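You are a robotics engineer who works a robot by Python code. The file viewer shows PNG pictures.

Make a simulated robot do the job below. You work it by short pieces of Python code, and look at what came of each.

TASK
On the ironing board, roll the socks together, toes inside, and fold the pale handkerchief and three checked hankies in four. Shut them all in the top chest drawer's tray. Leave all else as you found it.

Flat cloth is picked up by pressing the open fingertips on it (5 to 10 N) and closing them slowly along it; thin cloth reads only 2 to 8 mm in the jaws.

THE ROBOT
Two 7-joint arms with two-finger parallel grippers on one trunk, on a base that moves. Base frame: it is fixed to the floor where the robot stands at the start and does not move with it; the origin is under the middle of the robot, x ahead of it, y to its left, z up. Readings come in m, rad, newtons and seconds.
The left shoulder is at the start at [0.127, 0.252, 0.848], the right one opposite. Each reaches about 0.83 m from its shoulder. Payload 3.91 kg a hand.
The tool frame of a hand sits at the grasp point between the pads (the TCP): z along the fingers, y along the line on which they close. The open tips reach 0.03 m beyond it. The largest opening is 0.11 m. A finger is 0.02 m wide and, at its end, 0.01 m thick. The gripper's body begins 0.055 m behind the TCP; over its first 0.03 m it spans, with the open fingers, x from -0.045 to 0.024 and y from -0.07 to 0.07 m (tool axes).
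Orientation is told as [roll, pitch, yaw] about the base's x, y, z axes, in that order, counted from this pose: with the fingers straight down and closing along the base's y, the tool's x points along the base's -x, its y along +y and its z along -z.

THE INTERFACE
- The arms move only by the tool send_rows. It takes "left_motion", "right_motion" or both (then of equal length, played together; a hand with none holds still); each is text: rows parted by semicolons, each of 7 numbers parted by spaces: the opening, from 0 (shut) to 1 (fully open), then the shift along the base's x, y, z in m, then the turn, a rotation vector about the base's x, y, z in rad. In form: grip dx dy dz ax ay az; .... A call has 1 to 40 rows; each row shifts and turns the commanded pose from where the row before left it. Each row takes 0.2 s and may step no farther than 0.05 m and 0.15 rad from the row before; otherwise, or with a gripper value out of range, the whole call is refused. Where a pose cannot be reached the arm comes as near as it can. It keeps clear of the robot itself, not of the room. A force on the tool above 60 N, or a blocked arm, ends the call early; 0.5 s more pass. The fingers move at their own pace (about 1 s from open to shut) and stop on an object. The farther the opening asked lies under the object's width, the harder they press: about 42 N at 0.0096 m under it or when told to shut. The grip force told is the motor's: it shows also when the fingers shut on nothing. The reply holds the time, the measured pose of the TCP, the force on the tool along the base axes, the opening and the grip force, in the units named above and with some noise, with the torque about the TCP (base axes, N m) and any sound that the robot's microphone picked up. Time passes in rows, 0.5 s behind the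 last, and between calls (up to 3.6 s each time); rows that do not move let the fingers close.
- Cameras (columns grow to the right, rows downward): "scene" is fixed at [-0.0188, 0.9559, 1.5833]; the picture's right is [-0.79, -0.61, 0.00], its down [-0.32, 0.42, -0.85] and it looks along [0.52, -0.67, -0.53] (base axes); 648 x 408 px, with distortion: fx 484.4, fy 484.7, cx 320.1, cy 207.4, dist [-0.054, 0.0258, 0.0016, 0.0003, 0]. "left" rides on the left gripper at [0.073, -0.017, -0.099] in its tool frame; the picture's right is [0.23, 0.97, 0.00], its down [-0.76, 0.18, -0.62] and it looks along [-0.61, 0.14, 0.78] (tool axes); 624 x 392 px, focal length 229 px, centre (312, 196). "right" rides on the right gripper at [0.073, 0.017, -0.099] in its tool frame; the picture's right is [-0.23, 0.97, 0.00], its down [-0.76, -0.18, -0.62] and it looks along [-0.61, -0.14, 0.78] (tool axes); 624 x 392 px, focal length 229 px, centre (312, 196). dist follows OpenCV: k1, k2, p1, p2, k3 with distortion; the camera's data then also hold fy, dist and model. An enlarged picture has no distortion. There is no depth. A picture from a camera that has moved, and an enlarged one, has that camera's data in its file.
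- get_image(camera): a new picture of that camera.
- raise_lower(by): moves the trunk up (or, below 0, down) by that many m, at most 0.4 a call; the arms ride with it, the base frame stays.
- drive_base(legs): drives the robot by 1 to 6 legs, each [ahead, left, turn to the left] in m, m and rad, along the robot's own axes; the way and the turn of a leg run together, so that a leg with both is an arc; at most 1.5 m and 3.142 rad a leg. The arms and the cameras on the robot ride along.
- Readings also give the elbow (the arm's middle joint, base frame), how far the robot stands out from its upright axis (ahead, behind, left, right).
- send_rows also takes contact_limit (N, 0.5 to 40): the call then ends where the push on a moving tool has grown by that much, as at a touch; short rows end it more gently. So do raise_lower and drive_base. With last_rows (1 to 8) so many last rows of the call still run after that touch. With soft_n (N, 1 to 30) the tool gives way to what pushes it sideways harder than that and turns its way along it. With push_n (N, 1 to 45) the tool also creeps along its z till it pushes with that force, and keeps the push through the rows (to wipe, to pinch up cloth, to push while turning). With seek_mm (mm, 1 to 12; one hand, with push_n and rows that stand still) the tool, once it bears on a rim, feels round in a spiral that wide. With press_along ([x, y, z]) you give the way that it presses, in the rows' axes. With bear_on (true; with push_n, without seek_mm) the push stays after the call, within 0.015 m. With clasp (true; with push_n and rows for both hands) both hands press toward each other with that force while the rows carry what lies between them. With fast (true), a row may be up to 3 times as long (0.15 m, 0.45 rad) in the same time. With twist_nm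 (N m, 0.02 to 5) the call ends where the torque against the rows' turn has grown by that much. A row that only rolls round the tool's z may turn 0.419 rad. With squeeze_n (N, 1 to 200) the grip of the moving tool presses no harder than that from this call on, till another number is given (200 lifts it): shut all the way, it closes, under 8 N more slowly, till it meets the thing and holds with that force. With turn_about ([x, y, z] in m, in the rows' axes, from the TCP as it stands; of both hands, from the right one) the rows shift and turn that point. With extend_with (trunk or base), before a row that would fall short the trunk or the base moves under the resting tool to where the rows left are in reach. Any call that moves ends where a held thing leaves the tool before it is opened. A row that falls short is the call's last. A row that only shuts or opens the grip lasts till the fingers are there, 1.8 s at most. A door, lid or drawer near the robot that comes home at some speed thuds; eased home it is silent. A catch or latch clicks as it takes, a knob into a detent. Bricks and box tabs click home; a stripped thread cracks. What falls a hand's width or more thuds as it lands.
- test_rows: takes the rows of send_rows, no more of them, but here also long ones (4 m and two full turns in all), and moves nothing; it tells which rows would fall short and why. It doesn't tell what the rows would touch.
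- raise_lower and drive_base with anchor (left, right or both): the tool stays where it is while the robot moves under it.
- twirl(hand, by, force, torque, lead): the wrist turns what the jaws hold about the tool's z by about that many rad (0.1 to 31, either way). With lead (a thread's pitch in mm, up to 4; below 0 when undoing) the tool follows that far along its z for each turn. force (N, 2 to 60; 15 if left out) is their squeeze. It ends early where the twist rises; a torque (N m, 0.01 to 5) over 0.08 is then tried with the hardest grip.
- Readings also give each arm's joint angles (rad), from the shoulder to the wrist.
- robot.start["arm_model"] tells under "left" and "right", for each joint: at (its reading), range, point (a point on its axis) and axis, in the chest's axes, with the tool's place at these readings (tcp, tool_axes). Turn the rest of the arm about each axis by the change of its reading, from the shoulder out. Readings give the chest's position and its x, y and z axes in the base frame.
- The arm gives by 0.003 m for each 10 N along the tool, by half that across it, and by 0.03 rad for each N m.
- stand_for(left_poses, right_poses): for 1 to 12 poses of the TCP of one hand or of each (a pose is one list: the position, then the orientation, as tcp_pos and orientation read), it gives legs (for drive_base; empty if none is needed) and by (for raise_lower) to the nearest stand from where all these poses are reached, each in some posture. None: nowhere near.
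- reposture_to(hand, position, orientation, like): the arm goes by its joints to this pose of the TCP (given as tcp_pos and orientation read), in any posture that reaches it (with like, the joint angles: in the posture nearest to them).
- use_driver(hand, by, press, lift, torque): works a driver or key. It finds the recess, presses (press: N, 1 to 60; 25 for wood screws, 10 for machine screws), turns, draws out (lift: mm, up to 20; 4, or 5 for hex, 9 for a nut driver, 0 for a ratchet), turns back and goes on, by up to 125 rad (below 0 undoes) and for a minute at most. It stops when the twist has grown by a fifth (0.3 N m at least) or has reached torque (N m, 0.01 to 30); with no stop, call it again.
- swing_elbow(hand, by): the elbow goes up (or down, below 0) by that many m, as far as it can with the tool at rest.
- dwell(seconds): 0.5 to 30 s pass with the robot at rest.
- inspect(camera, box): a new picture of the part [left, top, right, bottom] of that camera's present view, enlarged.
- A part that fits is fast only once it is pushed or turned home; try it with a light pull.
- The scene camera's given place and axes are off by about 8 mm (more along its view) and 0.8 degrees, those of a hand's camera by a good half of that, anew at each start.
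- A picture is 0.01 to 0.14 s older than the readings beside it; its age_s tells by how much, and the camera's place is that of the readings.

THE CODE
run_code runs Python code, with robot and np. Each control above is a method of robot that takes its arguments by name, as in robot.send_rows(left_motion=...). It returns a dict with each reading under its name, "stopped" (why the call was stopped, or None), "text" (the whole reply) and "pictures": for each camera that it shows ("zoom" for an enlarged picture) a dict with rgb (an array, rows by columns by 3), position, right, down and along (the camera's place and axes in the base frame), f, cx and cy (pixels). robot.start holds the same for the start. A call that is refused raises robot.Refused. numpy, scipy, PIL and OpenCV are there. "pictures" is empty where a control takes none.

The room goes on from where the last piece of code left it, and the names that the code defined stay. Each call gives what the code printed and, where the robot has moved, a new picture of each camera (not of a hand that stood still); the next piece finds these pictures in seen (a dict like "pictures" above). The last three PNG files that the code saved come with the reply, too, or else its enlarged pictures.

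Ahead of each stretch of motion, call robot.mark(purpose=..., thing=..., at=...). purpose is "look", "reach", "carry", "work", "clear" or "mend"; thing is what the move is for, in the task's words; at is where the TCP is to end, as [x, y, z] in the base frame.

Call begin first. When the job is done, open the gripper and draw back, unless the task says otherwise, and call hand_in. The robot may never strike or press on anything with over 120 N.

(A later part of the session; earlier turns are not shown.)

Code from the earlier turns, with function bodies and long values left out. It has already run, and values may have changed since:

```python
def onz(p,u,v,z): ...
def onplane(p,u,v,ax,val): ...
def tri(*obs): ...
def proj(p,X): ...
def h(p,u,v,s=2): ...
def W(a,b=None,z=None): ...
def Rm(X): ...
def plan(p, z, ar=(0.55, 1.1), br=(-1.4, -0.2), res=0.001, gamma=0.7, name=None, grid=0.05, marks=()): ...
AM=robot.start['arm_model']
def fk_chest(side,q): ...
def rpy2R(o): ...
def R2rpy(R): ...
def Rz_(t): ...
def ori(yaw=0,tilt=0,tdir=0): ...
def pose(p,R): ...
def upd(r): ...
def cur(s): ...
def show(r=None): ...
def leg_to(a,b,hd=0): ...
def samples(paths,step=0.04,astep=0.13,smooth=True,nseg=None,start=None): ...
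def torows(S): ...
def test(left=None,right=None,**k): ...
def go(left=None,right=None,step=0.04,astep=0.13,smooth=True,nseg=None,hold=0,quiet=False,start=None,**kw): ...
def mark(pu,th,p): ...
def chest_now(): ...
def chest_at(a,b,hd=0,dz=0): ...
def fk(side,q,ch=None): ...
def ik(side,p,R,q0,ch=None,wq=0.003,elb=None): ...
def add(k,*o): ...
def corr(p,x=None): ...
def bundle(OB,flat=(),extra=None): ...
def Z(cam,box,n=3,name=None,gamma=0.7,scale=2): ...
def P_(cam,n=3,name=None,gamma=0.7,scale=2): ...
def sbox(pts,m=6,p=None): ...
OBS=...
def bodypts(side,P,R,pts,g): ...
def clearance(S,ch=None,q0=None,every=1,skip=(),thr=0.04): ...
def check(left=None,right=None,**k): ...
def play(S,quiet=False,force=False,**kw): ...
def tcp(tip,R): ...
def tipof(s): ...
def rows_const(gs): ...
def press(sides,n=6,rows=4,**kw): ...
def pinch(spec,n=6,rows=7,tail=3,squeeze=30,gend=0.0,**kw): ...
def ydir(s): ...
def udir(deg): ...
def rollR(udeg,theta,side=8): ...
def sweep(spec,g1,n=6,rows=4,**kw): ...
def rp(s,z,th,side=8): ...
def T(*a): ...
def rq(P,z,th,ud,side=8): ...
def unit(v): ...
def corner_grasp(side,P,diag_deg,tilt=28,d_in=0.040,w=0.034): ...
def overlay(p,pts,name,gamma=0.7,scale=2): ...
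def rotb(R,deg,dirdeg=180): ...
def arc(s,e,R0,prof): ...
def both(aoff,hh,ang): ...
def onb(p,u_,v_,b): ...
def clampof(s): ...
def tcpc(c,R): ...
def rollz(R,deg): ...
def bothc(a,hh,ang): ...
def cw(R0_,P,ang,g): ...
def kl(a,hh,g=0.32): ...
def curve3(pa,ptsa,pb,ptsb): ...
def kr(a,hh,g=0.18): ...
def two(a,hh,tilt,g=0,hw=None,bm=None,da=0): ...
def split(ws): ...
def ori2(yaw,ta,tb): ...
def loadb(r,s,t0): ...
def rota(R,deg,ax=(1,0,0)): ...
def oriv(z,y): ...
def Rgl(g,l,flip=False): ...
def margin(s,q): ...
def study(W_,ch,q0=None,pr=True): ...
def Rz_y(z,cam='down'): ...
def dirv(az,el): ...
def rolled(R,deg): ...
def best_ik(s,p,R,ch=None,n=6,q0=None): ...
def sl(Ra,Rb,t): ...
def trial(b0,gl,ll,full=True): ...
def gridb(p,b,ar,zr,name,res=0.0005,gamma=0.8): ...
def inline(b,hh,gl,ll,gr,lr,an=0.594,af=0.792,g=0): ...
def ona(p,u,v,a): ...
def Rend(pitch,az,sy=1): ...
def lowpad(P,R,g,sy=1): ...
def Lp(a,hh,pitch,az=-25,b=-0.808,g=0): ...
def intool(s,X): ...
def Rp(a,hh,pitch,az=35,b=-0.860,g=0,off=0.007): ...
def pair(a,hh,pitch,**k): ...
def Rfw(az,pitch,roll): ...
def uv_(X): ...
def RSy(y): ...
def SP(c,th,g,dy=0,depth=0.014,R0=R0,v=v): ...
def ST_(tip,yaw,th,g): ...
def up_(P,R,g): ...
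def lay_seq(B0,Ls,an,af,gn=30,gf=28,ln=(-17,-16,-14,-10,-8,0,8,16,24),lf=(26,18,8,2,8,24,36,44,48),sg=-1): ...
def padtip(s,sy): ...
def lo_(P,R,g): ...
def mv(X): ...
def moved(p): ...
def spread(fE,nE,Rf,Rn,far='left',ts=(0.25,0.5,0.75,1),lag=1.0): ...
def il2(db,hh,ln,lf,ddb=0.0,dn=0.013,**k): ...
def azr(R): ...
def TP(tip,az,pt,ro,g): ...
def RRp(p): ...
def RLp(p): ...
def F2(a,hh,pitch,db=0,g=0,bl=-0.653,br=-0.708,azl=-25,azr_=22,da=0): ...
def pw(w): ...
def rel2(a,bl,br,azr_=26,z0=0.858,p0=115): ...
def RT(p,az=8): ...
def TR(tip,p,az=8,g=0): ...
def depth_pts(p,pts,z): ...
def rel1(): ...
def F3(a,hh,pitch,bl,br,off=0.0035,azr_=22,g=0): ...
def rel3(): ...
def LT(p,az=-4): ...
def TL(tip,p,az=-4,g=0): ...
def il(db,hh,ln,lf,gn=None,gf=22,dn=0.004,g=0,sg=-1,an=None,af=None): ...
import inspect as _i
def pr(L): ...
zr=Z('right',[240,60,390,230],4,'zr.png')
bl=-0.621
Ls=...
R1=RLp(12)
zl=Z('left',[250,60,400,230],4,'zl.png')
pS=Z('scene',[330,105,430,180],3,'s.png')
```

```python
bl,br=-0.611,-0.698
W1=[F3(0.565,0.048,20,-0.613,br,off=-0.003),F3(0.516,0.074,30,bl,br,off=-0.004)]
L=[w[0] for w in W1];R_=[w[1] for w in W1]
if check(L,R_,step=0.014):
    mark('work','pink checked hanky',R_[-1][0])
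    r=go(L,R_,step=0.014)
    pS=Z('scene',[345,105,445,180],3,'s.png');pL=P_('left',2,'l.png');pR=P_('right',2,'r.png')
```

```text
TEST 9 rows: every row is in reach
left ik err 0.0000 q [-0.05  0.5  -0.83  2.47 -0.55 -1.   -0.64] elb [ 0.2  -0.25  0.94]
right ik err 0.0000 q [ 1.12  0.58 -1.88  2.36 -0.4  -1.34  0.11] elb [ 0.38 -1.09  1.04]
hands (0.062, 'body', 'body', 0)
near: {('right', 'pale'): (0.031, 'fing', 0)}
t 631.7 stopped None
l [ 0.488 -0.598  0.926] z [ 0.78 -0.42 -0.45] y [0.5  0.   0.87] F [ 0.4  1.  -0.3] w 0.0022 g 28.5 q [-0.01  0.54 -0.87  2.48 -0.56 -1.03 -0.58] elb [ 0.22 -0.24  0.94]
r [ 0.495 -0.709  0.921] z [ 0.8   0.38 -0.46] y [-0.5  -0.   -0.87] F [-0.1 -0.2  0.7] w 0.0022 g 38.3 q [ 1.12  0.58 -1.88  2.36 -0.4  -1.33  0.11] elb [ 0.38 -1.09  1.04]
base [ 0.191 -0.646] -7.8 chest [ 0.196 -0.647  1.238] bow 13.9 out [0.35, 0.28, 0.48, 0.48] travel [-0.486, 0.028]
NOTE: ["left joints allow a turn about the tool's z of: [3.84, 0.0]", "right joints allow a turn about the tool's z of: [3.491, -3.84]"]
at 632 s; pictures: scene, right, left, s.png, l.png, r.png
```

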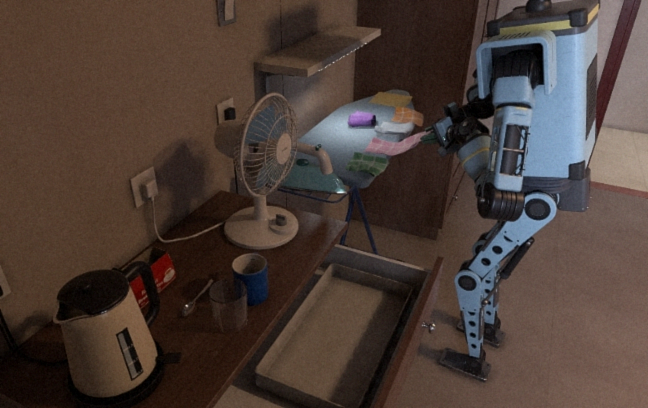

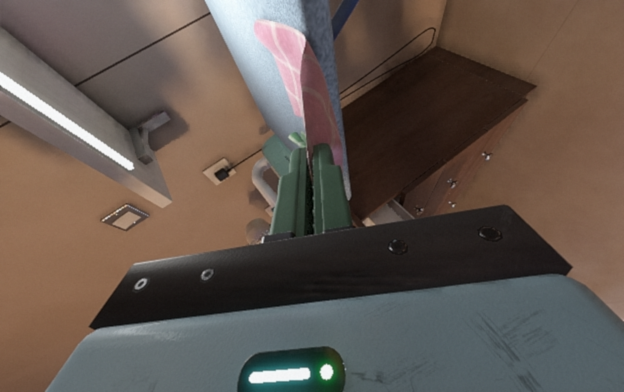

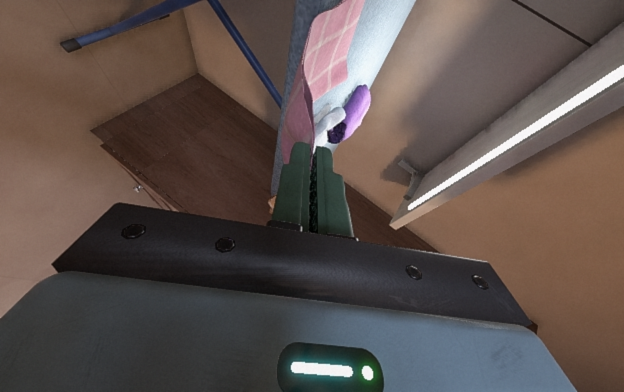

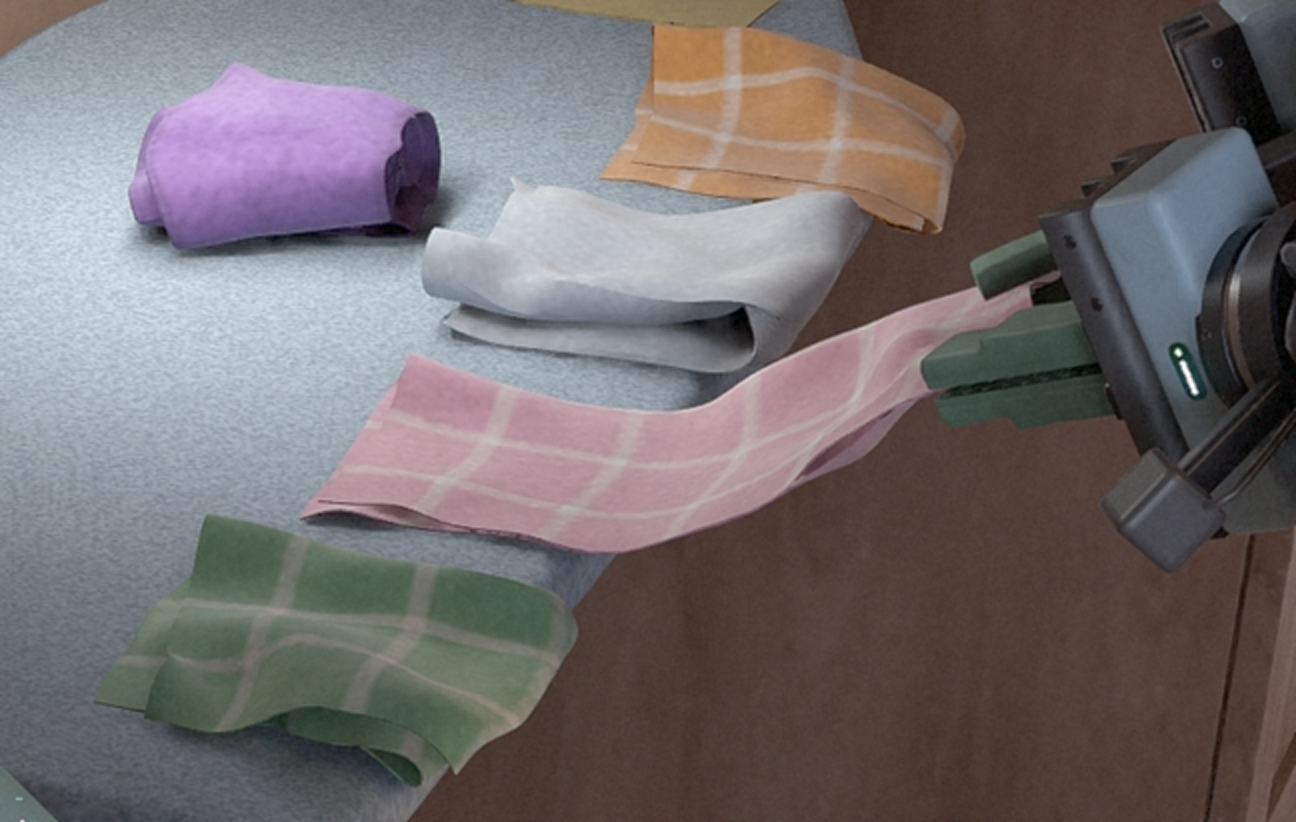

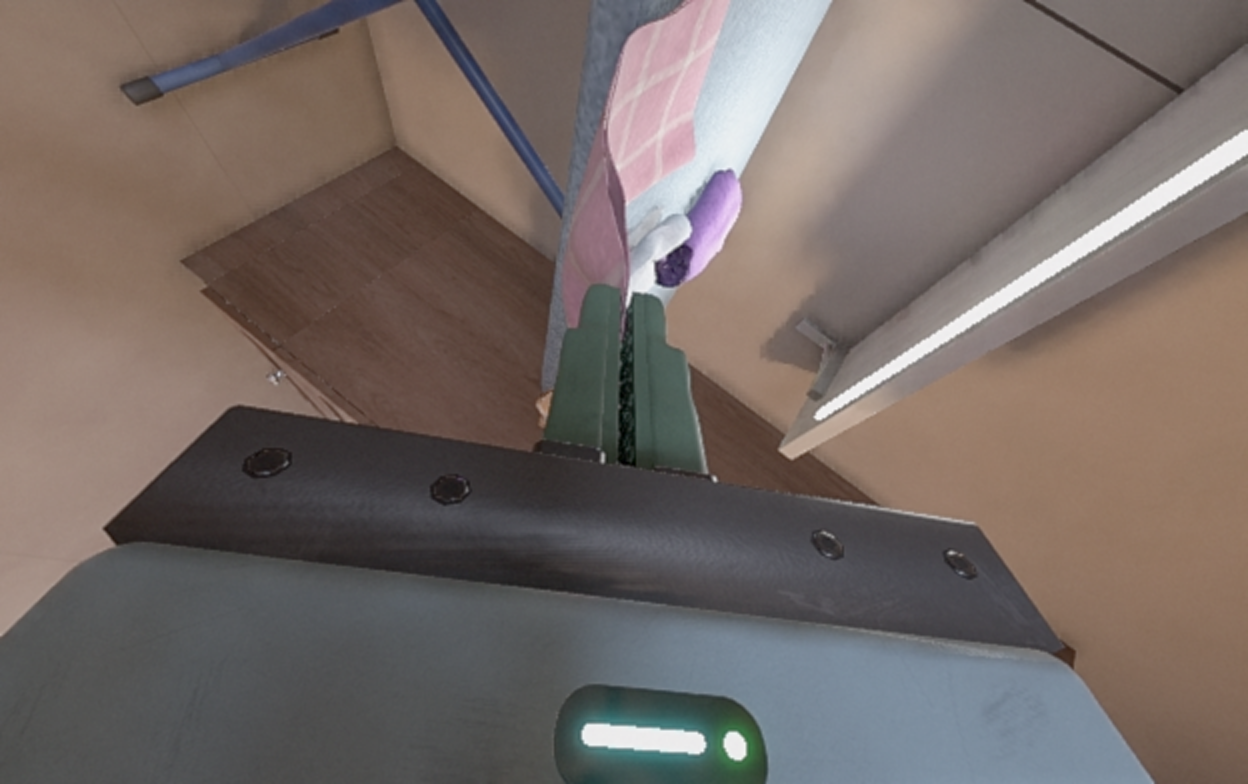

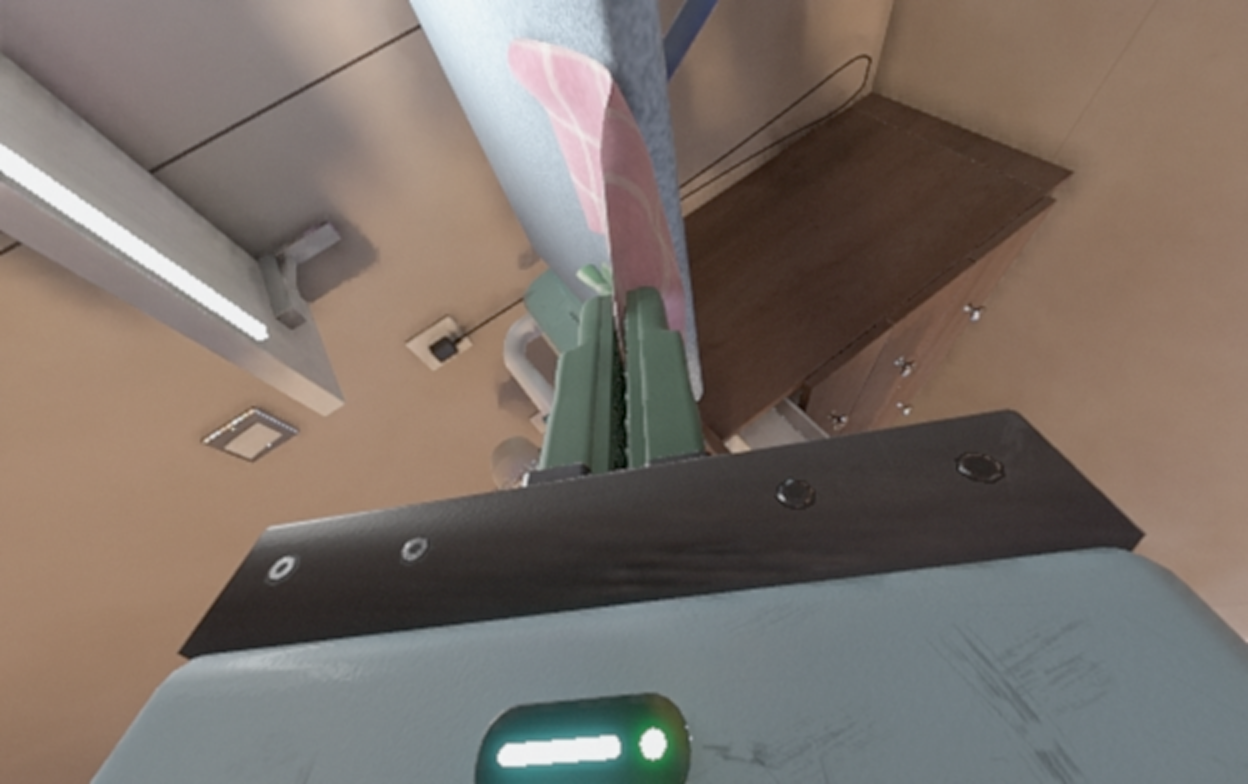

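```python
print('raw far',Rm(onz(pS,301/2,517/2,0.834)),Rm(onz(pS,318/2,500/2,0.838)))
print('tube far',Rm(onz(pS,410/2,355/2,0.848)),T(h(pS,410,355),h(pL,695,158)),T(h(pS,410,355),h(pR,512,45)))
print('raw far',T(h(pS,301,517),h(pR,592,232)))
print(tipof('left'),tipof('right'))
```

```text
raw far [ 0.713 -0.58   0.834] [ 0.71  -0.587  0.838]
tube far [ 0.715 -0.693  0.848] (array([ 0.715, -0.692,  0.847]), [0.0016, 0.0016]) (array([ 0.716, -0.698,  0.843]), [0.0027, 0.0027])
raw far (array([ 0.708, -0.568,  0.838]), [0.0025, 0.0025])
[ 0.512 -0.61   0.912] [ 0.519 -0.698  0.907]
at 632 s; pictures: none, as the robot has not moved
```

```python
pts=[(0.562,0.102,52,0.003,22),(0.606,0.101,73,0.008,22),(0.650,0.080,90,0.013,23),(0.680,0.050,105,0.017,25),(0.694,0.025,115,0.018,26)]
W2=[F3(a,hh,p,bl+db,br+db,off=-0.004,azr_=az) for a,hh,p,db,az in pts]
L=[w[0] for w in W2];R_=[w[1] for w in W2]
OBS['pale']=([0.61,-0.895,0.83],[0.74,-0.74,0.865])
if check(L,R_,step=0.016,astep=0.1):
    mark('work','pink checked hanky',R_[-1][0])
    r=go(L,R_,step=0.016,astep=0.1)
    pS=Z('scene',[345,105,445,180],3,'s.png');pL=P_('left',2,'l.png');pR=P_('right',2,'r.png')
```

```text
TEST 20 rows: left hand would fall short: row 2, 3, 4 (row 2: joint 4 at its end (1 is at the shoulder); short by 0.013 m and 0.07 rad; another posture of the arm reaches the last pose; with extend_with the robot looks for a place from which the rows are in reach)
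left ik err 0.0079 q [ 0.97  0.17 -0.38  1.14  0.99 -1.93 -0.88] elb [ 0.49 -0.39  1.01]
right ik err 0.0002 q [ 1.43 -0.12 -1.34  0.44  1.75 -1.55 -1.12] elb [ 0.49 -0.87  1.12]
hands (0.073, 'body', 'body', 8)
near: {('right', 'socks'): (0.036, 'body', 20), ('right', 'pale'): (0.037, 'fing', 20)}
at 632 s; pictures: scene
```

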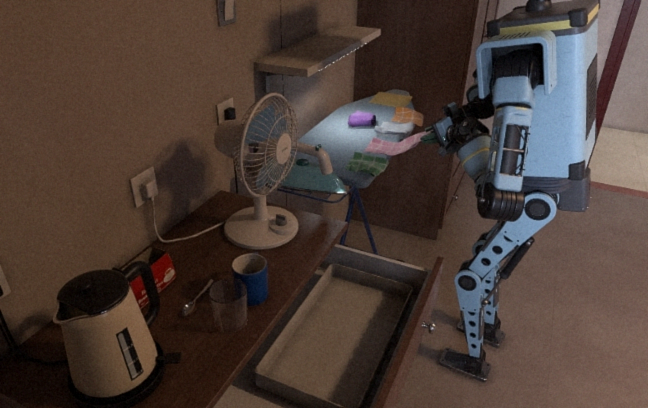

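```python
pts=[(0.552,0.088,36,0.001,22),(0.587,0.098,54,0.005,22),(0.617,0.098,73,0.009,22),(0.650,0.080,90,0.013,23),(0.680,0.050,105,0.017,25),(0.694,0.025,115,0.018,26)]
W2=[F3(a,hh,p,bl+db,br+db,off=-0.004,azr_=az) for a,hh,p,db,az in pts]
L=[w[0] for w in W2];R_=[w[1] for w in W2]
if check(L,R_,step=0.018,astep=0.11):
    mark('work','pink checked hanky',R_[-1][0])
    r=go(L,R_,step=0.018,astep=0.11)
    pS=Z('scene',[345,105,445,180],3,'s.png');pL=P_('left',2,'l.png');pR=P_('right',2,'r.png')
```

```text
TEST 18 rows: every row is in reach
left ik err 0.0000 q [ 0.98  0.18 -0.41  1.14  1.03 -1.92 -0.87] elb [ 0.5  -0.38  1.01]
right ik err 0.0002 q [ 1.43 -0.12 -1.34  0.44  1.75 -1.55 -1.12] elb [ 0.49 -0.87  1.12]
hands (0.073, 'body', 'body', 10)
near: {('right', 'socks'): (0.036, 'body', 18), ('right', 'pale'): (0.037, 'fing', 18)}
t 636.1 stopped None
l [ 0.708 -0.58   0.888] z [-0.38 -0.42 -0.82] y [ 0.91 -0.   -0.42] F [0.1 1.1 0.5] w 0.0022 g 28.8 q [ 1.03  0.27 -0.59  1.13  1.2  -1.82 -0.83] elb [ 0.51 -0.36  1.02]
r [ 0.704 -0.692  0.881] z [-0.38  0.43 -0.82] y [-0.91  0.    0.42] F [-0.1  0.2  1.4] w 0.0022 g 37.2 q [ 1.45 -0.13 -1.44  0.4   1.84 -1.53 -1.14] elb [ 0.5  -0.87  1.12]
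base [ 0.191 -0.646] -7.8 chest [ 0.197 -0.646  1.238] bow 13.8 out [0.66, 0.28, 0.4, 0.31] travel [-0.486, 0.028]
NOTE: ["left joints allow a turn about the tool's z of: [2.094, -3.84]", "right joints allow a turn about the tool's z of: [4.189, -1.745]"]
at 636 s; pictures: scene, right, left, s.png, l.png, r.png
```

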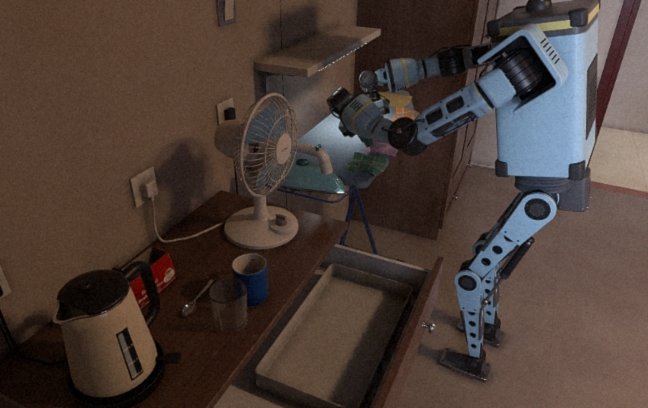

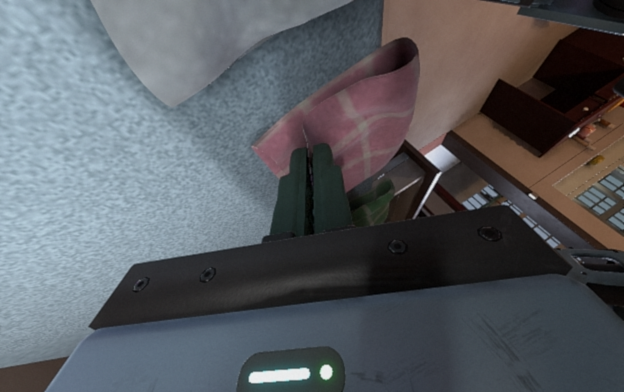

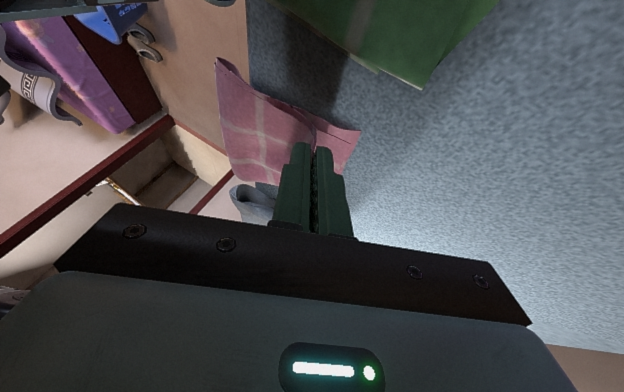

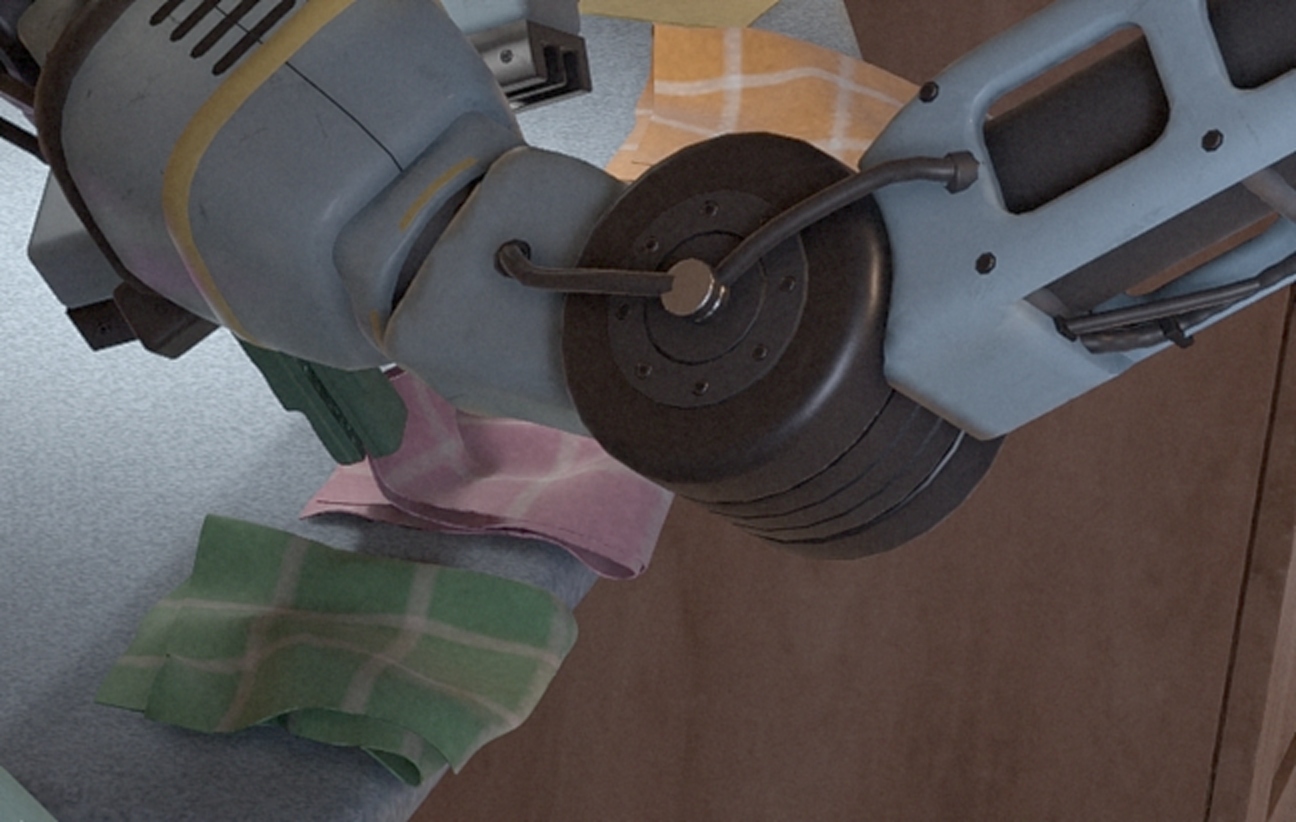

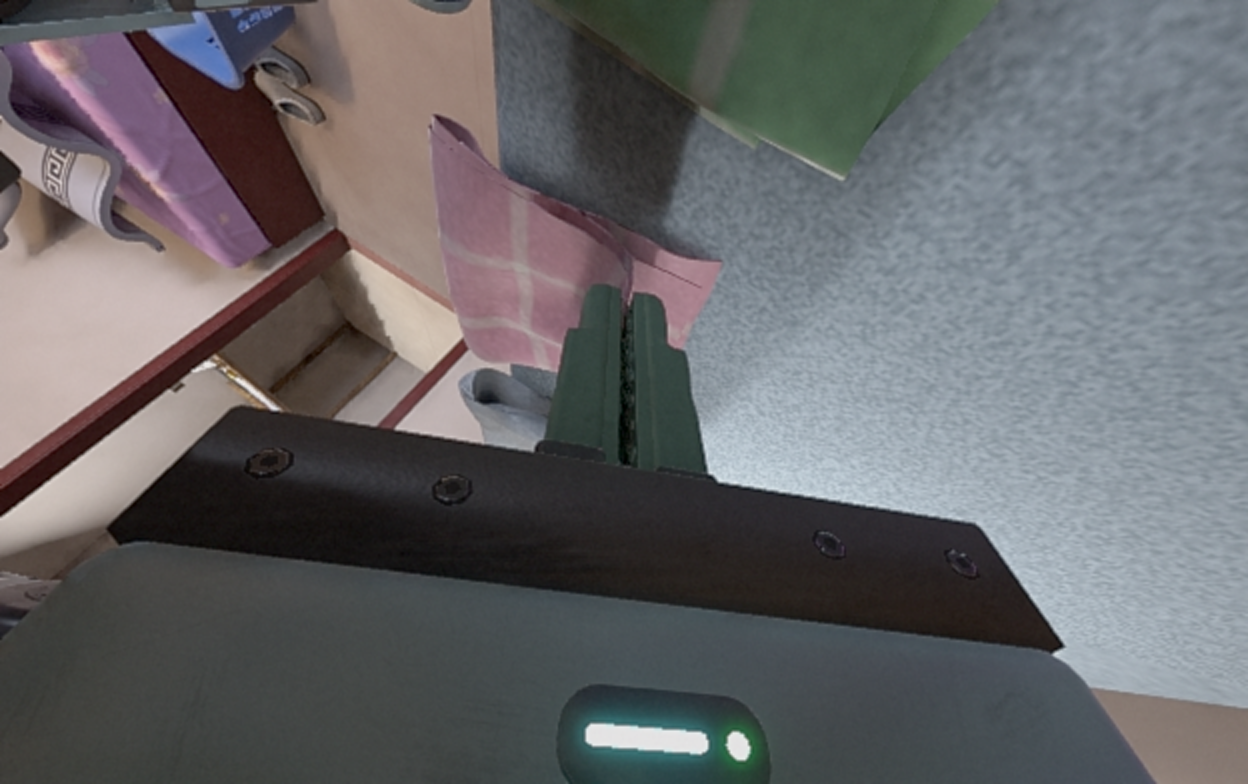

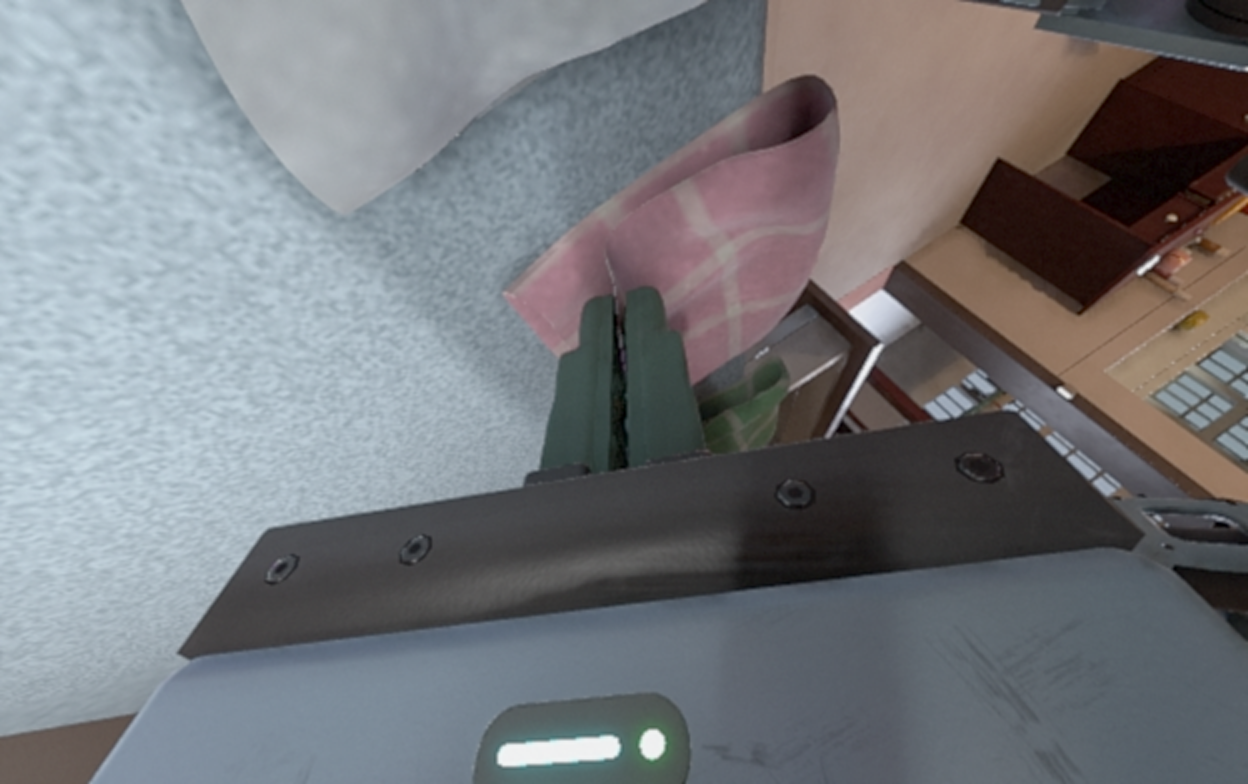

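```python
ZT=0.642
def stroke(b,az,ae=0.61,Lc=0.10,z0=ZT):
    pts=[(0.020,0.11,52),(0.048,0.085,55),(0.075,0.06,58),(0.090,0.04,62),(0.098,0.025,65)]
    return [TL([ae-da*Lc/0.1,b,z0+hh*Lc/0.1 if hh>0.03 else z0+hh],p,az,0) for da,hh,p in pts]
def pose6(w): return [float(x) for x in W(w[0])]+[float(x) for x in R2rpy(w[1])]
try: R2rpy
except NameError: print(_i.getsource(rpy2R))
for bb,dz,hd in [(-0.646,0,-7.8),(-0.646,-0.1,-7.8),(-0.56,0,-7.8),(-0.56,-0.08,-7.8),(-0.48,0,-7.8)]:
    ch=chest_at(0.2,bb,hd,dz)
    for b,az in [(0.265,20),(0.135,10),(-0.01,-10)]:
        q=np.array([0.5,0.8,-0.5,1.2,0,-0.5,0.]);out=[]
        for w in [TL([0.56,b,0.90],40,az)]+stroke(b,az):
            for k in range(2): q,e,ea,pts=ik('left',w[0],w[1],q,ch)
            out.append((round(e+0.1*ea,3),round(q[3],2)))
        print(bb,dz,b,out[0],out[1],out[-1],q.round(2))
    for tip,az in [([0.616,-0.472,0.844],20),([0.616,-0.64,0.844],10),([0.616,-0.82,0.844],-10)]:
        w=TL(tip,0,az);q=np.array([0.1,0.3,-0.8,1.7,-1.9,-0.5,0.5])
        for k in range(3): q,e,ea,pts=ik('left',w[0],w[1],q,ch)
        print('   pick',tip[1],round(e+0.1*ea,3),q.round(2),pts[3].round(2))
print(np.array(AM['left']['range']).T)
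```

```text
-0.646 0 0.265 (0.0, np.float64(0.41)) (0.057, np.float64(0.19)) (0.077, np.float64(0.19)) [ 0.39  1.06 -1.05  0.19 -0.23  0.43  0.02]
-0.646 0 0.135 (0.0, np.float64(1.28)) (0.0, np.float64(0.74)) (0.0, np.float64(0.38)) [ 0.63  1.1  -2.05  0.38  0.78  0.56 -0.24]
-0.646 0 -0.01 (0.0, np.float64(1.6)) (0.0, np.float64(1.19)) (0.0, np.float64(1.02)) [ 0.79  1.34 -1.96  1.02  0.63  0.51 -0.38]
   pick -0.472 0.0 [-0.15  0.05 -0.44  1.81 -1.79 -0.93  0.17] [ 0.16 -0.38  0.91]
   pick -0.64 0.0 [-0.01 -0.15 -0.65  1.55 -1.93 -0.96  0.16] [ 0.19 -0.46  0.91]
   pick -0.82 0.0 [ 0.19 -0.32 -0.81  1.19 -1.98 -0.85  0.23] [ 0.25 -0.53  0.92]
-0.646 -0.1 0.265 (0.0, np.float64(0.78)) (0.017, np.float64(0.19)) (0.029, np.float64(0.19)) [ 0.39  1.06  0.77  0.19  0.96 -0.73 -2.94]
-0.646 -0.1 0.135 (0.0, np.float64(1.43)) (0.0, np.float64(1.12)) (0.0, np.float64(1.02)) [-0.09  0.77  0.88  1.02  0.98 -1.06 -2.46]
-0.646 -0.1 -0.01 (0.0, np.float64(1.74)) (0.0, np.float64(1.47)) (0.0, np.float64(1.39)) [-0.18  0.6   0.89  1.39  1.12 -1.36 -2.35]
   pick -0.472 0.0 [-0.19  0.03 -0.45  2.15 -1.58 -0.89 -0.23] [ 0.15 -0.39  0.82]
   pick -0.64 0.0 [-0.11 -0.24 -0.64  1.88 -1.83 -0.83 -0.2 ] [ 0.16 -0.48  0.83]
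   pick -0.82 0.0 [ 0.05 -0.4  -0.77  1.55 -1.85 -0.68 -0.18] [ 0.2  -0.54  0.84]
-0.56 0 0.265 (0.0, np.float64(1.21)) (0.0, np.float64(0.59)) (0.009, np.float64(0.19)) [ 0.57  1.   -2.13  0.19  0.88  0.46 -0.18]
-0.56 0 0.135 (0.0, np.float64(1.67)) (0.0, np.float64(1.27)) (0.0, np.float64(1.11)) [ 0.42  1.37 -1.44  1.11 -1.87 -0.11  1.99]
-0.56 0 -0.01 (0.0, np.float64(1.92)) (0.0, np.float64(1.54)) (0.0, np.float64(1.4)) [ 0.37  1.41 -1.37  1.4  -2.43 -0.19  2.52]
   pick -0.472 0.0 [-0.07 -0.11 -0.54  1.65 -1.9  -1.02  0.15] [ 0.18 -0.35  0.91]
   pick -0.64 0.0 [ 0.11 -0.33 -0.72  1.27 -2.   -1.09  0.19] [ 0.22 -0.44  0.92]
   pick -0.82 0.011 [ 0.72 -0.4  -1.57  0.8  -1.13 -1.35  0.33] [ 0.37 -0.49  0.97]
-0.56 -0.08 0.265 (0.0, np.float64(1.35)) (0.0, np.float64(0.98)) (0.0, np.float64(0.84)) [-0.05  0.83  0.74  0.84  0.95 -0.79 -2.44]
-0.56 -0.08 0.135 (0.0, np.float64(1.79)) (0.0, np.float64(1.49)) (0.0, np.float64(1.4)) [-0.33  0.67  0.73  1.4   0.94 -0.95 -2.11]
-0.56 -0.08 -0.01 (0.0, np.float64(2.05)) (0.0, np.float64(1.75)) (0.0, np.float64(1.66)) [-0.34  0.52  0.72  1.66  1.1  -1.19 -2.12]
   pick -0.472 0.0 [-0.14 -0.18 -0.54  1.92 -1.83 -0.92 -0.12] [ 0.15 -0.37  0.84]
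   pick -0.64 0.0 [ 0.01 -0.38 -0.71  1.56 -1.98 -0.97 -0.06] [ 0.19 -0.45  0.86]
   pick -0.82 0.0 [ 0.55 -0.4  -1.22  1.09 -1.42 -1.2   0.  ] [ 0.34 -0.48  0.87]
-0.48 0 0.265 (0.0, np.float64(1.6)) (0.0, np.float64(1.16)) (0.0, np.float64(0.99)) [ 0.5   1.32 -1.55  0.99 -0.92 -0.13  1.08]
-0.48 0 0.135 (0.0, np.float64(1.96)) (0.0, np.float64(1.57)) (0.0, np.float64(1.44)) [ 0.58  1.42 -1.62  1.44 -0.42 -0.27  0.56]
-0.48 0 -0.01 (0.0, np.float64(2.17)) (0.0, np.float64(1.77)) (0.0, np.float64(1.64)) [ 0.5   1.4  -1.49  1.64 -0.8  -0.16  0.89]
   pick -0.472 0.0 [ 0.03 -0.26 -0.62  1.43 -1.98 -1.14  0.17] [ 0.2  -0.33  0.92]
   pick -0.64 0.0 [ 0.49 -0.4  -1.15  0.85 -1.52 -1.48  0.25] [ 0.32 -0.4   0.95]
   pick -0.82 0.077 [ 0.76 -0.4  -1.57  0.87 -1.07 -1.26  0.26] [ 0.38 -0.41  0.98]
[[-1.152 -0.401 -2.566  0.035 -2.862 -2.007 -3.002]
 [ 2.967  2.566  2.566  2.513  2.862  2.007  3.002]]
at 636 s; pictures: none, as the robot has not moved
```

```python
rl,rr=rel3()
OBS['pink']=([0.595,-0.70,0.82],[0.72,-0.58,0.86])
AZG=10
Lp=[TL([0.685,-0.54,0.945],68,-14,0.25),TL([0.635,-0.50,0.925],36,-2,0.33),TL([0.578,-0.478,0.875],10,7,0.42),lowpad([0.578,-0.472,0.812],LT(-6,AZG),0.48,1)]
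Rp=[TR([0.68,-0.735,0.95],68,20,0.25),TR([0.635,-0.79,0.935],38,15,0.33),TR([0.58,-0.83,0.89],14,10,0.4),TR([0.56,-0.84,0.855],0,8,0.45)]
print(check(rl+Lp,rr+Rp,step=[0.02]*3+[0.04]*4,nseg=[3,0,0,0,0,0,0]))
```

```text
TEST 24 rows: every row is in reach
left ik err 0.0000 q [ 0.26  0.6  -1.22  1.8  -1.46 -1.55  0.35] elb [ 0.29 -0.24  0.94]
right ik err 0.0001 q [ 0.76  0.79 -1.73  1.94 -1.28 -1.26  0.46] elb [ 0.27 -1.13  1.01]
hands (0.077, 'body', 'body', 2)
near: {('left', 'pink'): (0.014, 'fing', 2), ('left', 'green'): (0.04, 'fing', 2), ('right', 'socks'): (0.038, 'body', 4), ('right', 'pale'): (0.037, 'fing', 2), ('right', 'pink'): (0.005, 'fing', 2)}
True
at 636 s; pictures: scene
```

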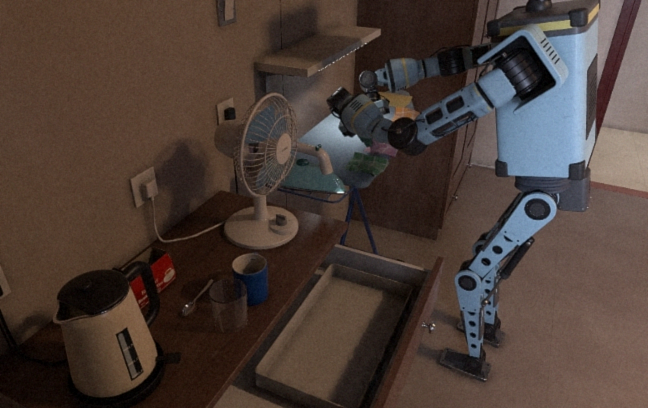

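```python
mark('clear','pink checked hanky',Lp[1][0])
r=go(rl+Lp[:2],rr+Rp[:2],step=[0.02]*3+[0.04]*2,nseg=[3,0,0,0,0])
pS=Z('scene',[345,100,445,180],3,'s.png');pL=P_('left',2,'l.png');pR=P_('right',2,'r.png')
```

```text
t 640.4 stopped None
l [ 0.611 -0.499  0.942] z [ 0.81 -0.04 -0.58] y [0.59 0.   0.81] F [-0.1  1.   0.3] w 0.0371 g 0.1 q [ 0.54  0.76 -0.93  2.4  -0.19 -1.52 -0.35] elb [ 0.37 -0.2   0.99]
r [ 0.612 -0.799  0.952] z [ 0.76  0.27 -0.6 ] y [-0.62 -0.   -0.79] F [-0.1 -0.1  1.2] w 0.0362 g 0.1 q [ 1.36  0.78 -1.67  2.24  0.15 -1.06 -0.04] elb [ 0.38 -1.14  1.12]
base [ 0.191 -0.646] -7.8 chest [ 0.197 -0.647  1.238] bow 14.0 out [0.48, 0.28, 0.54, 0.53] travel [-0.486, 0.028]
NOTE: ["left joints allow a turn about the tool's z of: [3.84, -2.618]", "right joints allow a turn about the tool's z of: [4.538, -3.84]"]
at 640 s; pictures: scene, right, left, s.png, l.png, r.png
```

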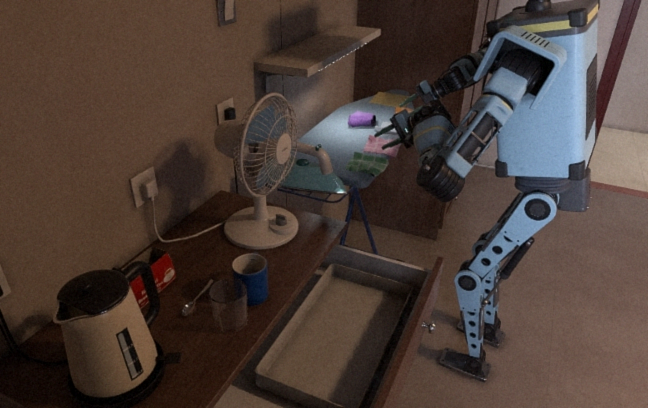

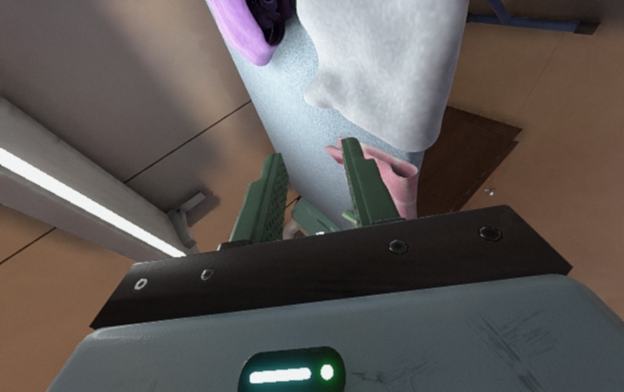

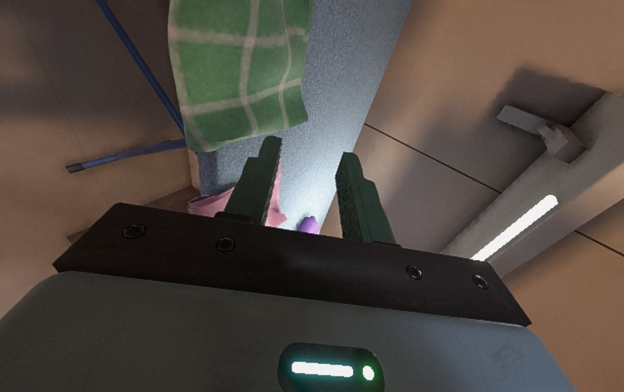

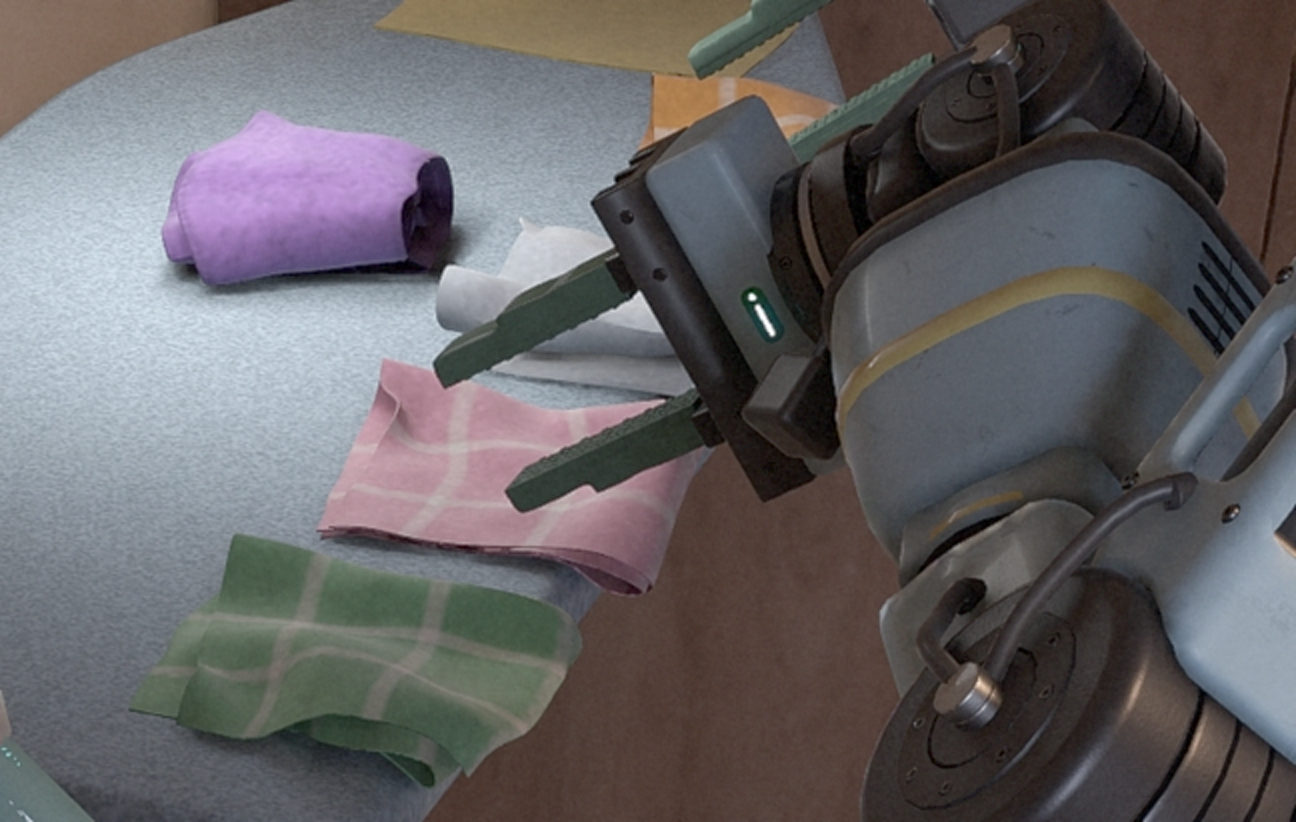

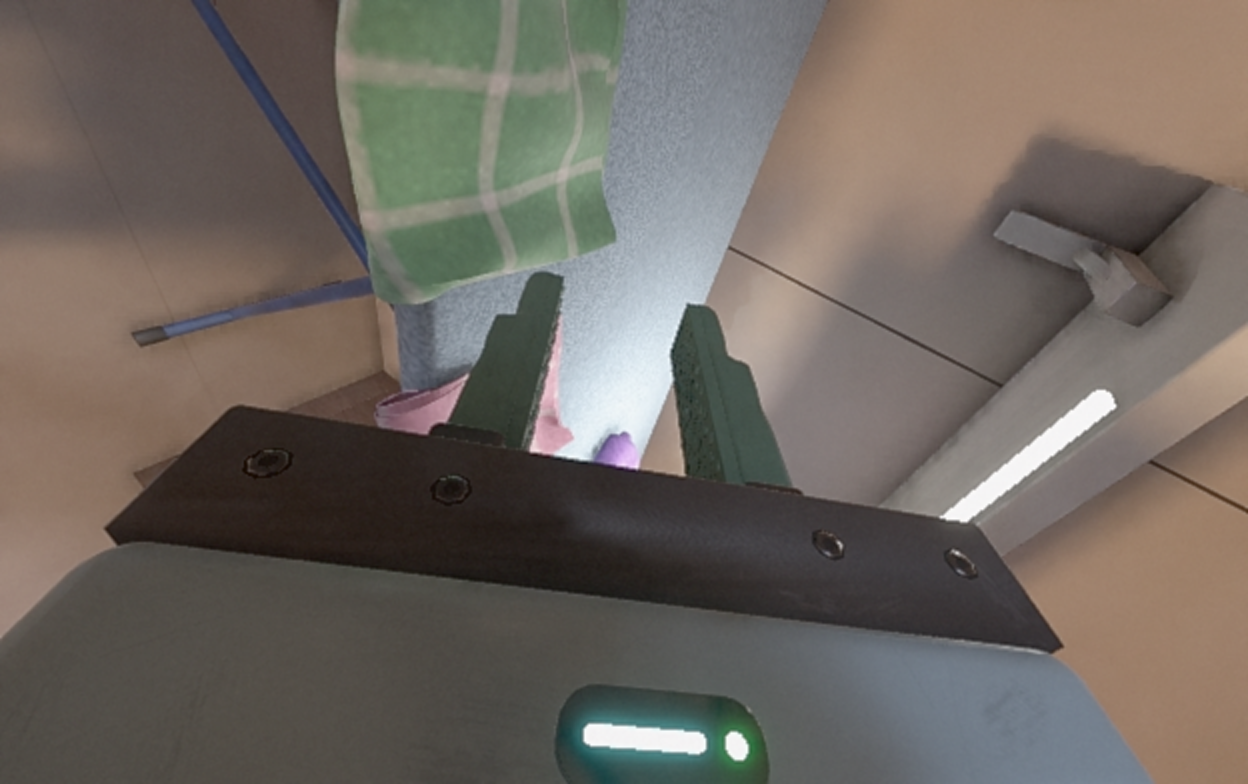

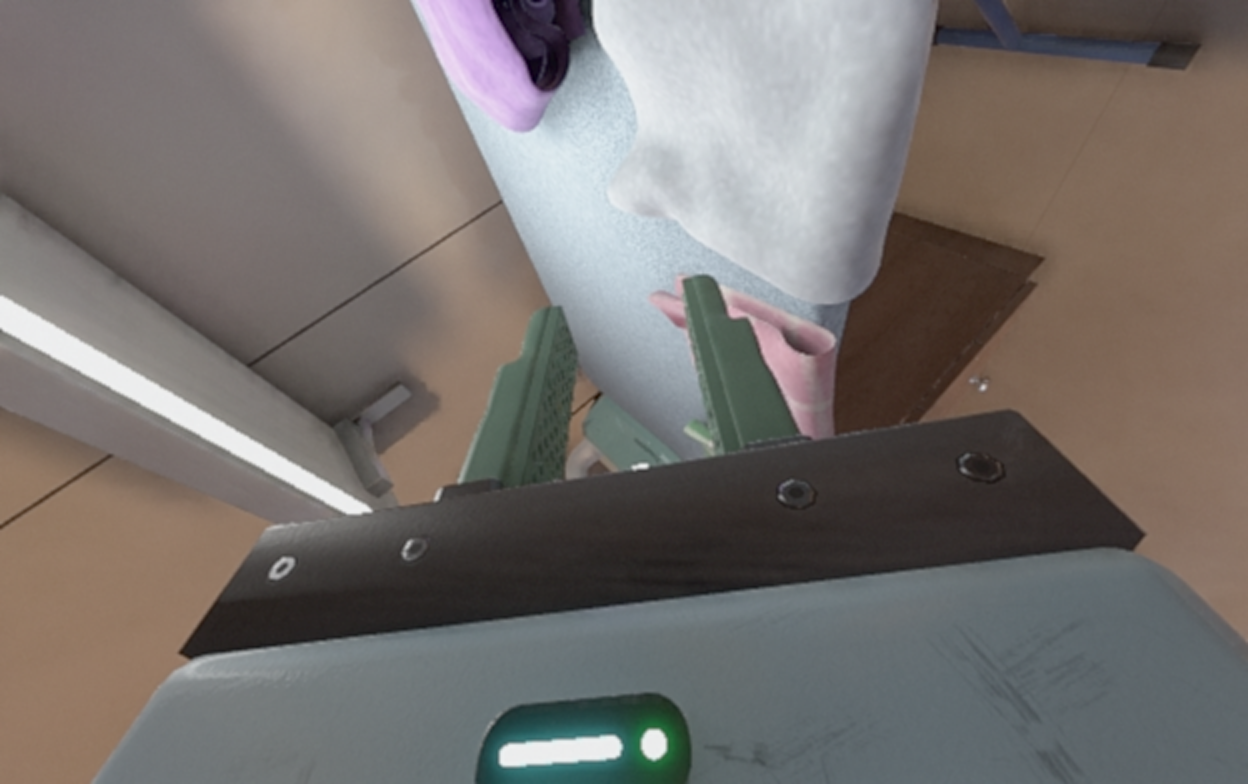

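```python
pL0,pR0,pS0=pL,pR,pS
mark('reach','green checked hanky',Lp[-1][0])
r=go(Lp[2:],Rp[2:])
pS=Z('scene',[345,100,445,180],3,'s.png');pL=P_('left',2,'l.png');pR=P_('right',2,'r.png')
```

```text
t 642.3 stopped None
l [ 0.546 -0.477  0.836] z [0.98 0.17 0.1 ] y [-0.1  0.   1. ] F [0.4 0.8 0.4] w 0.0541 g 0.1 q [ 0.26  0.6  -1.22  1.8  -1.45 -1.55  0.35] elb [ 0.29 -0.24  0.94]
r [ 0.531 -0.844  0.855] z [0.99 0.13 0.  ] y [ 0.  0. -1.] F [-0.1 -0.2  1.1] w 0.0502 g 0.0 q [ 0.82  0.78 -1.8   1.94 -1.25 -1.31  0.47] elb [ 0.29 -1.13  1.01]
base [ 0.191 -0.646] -7.8 chest [ 0.197 -0.647  1.238] bow 13.8 out [0.4, 0.28, 0.49, 0.54] travel [-0.486, 0.028]
NOTE: ["left joints allow a turn about the tool's z of: [3.316, -2.618]", "right joints allow a turn about the tool's z of: [2.618, -3.665]"]
at 642 s; pictures: scene, right, left, s.png, l.png, r.png
```

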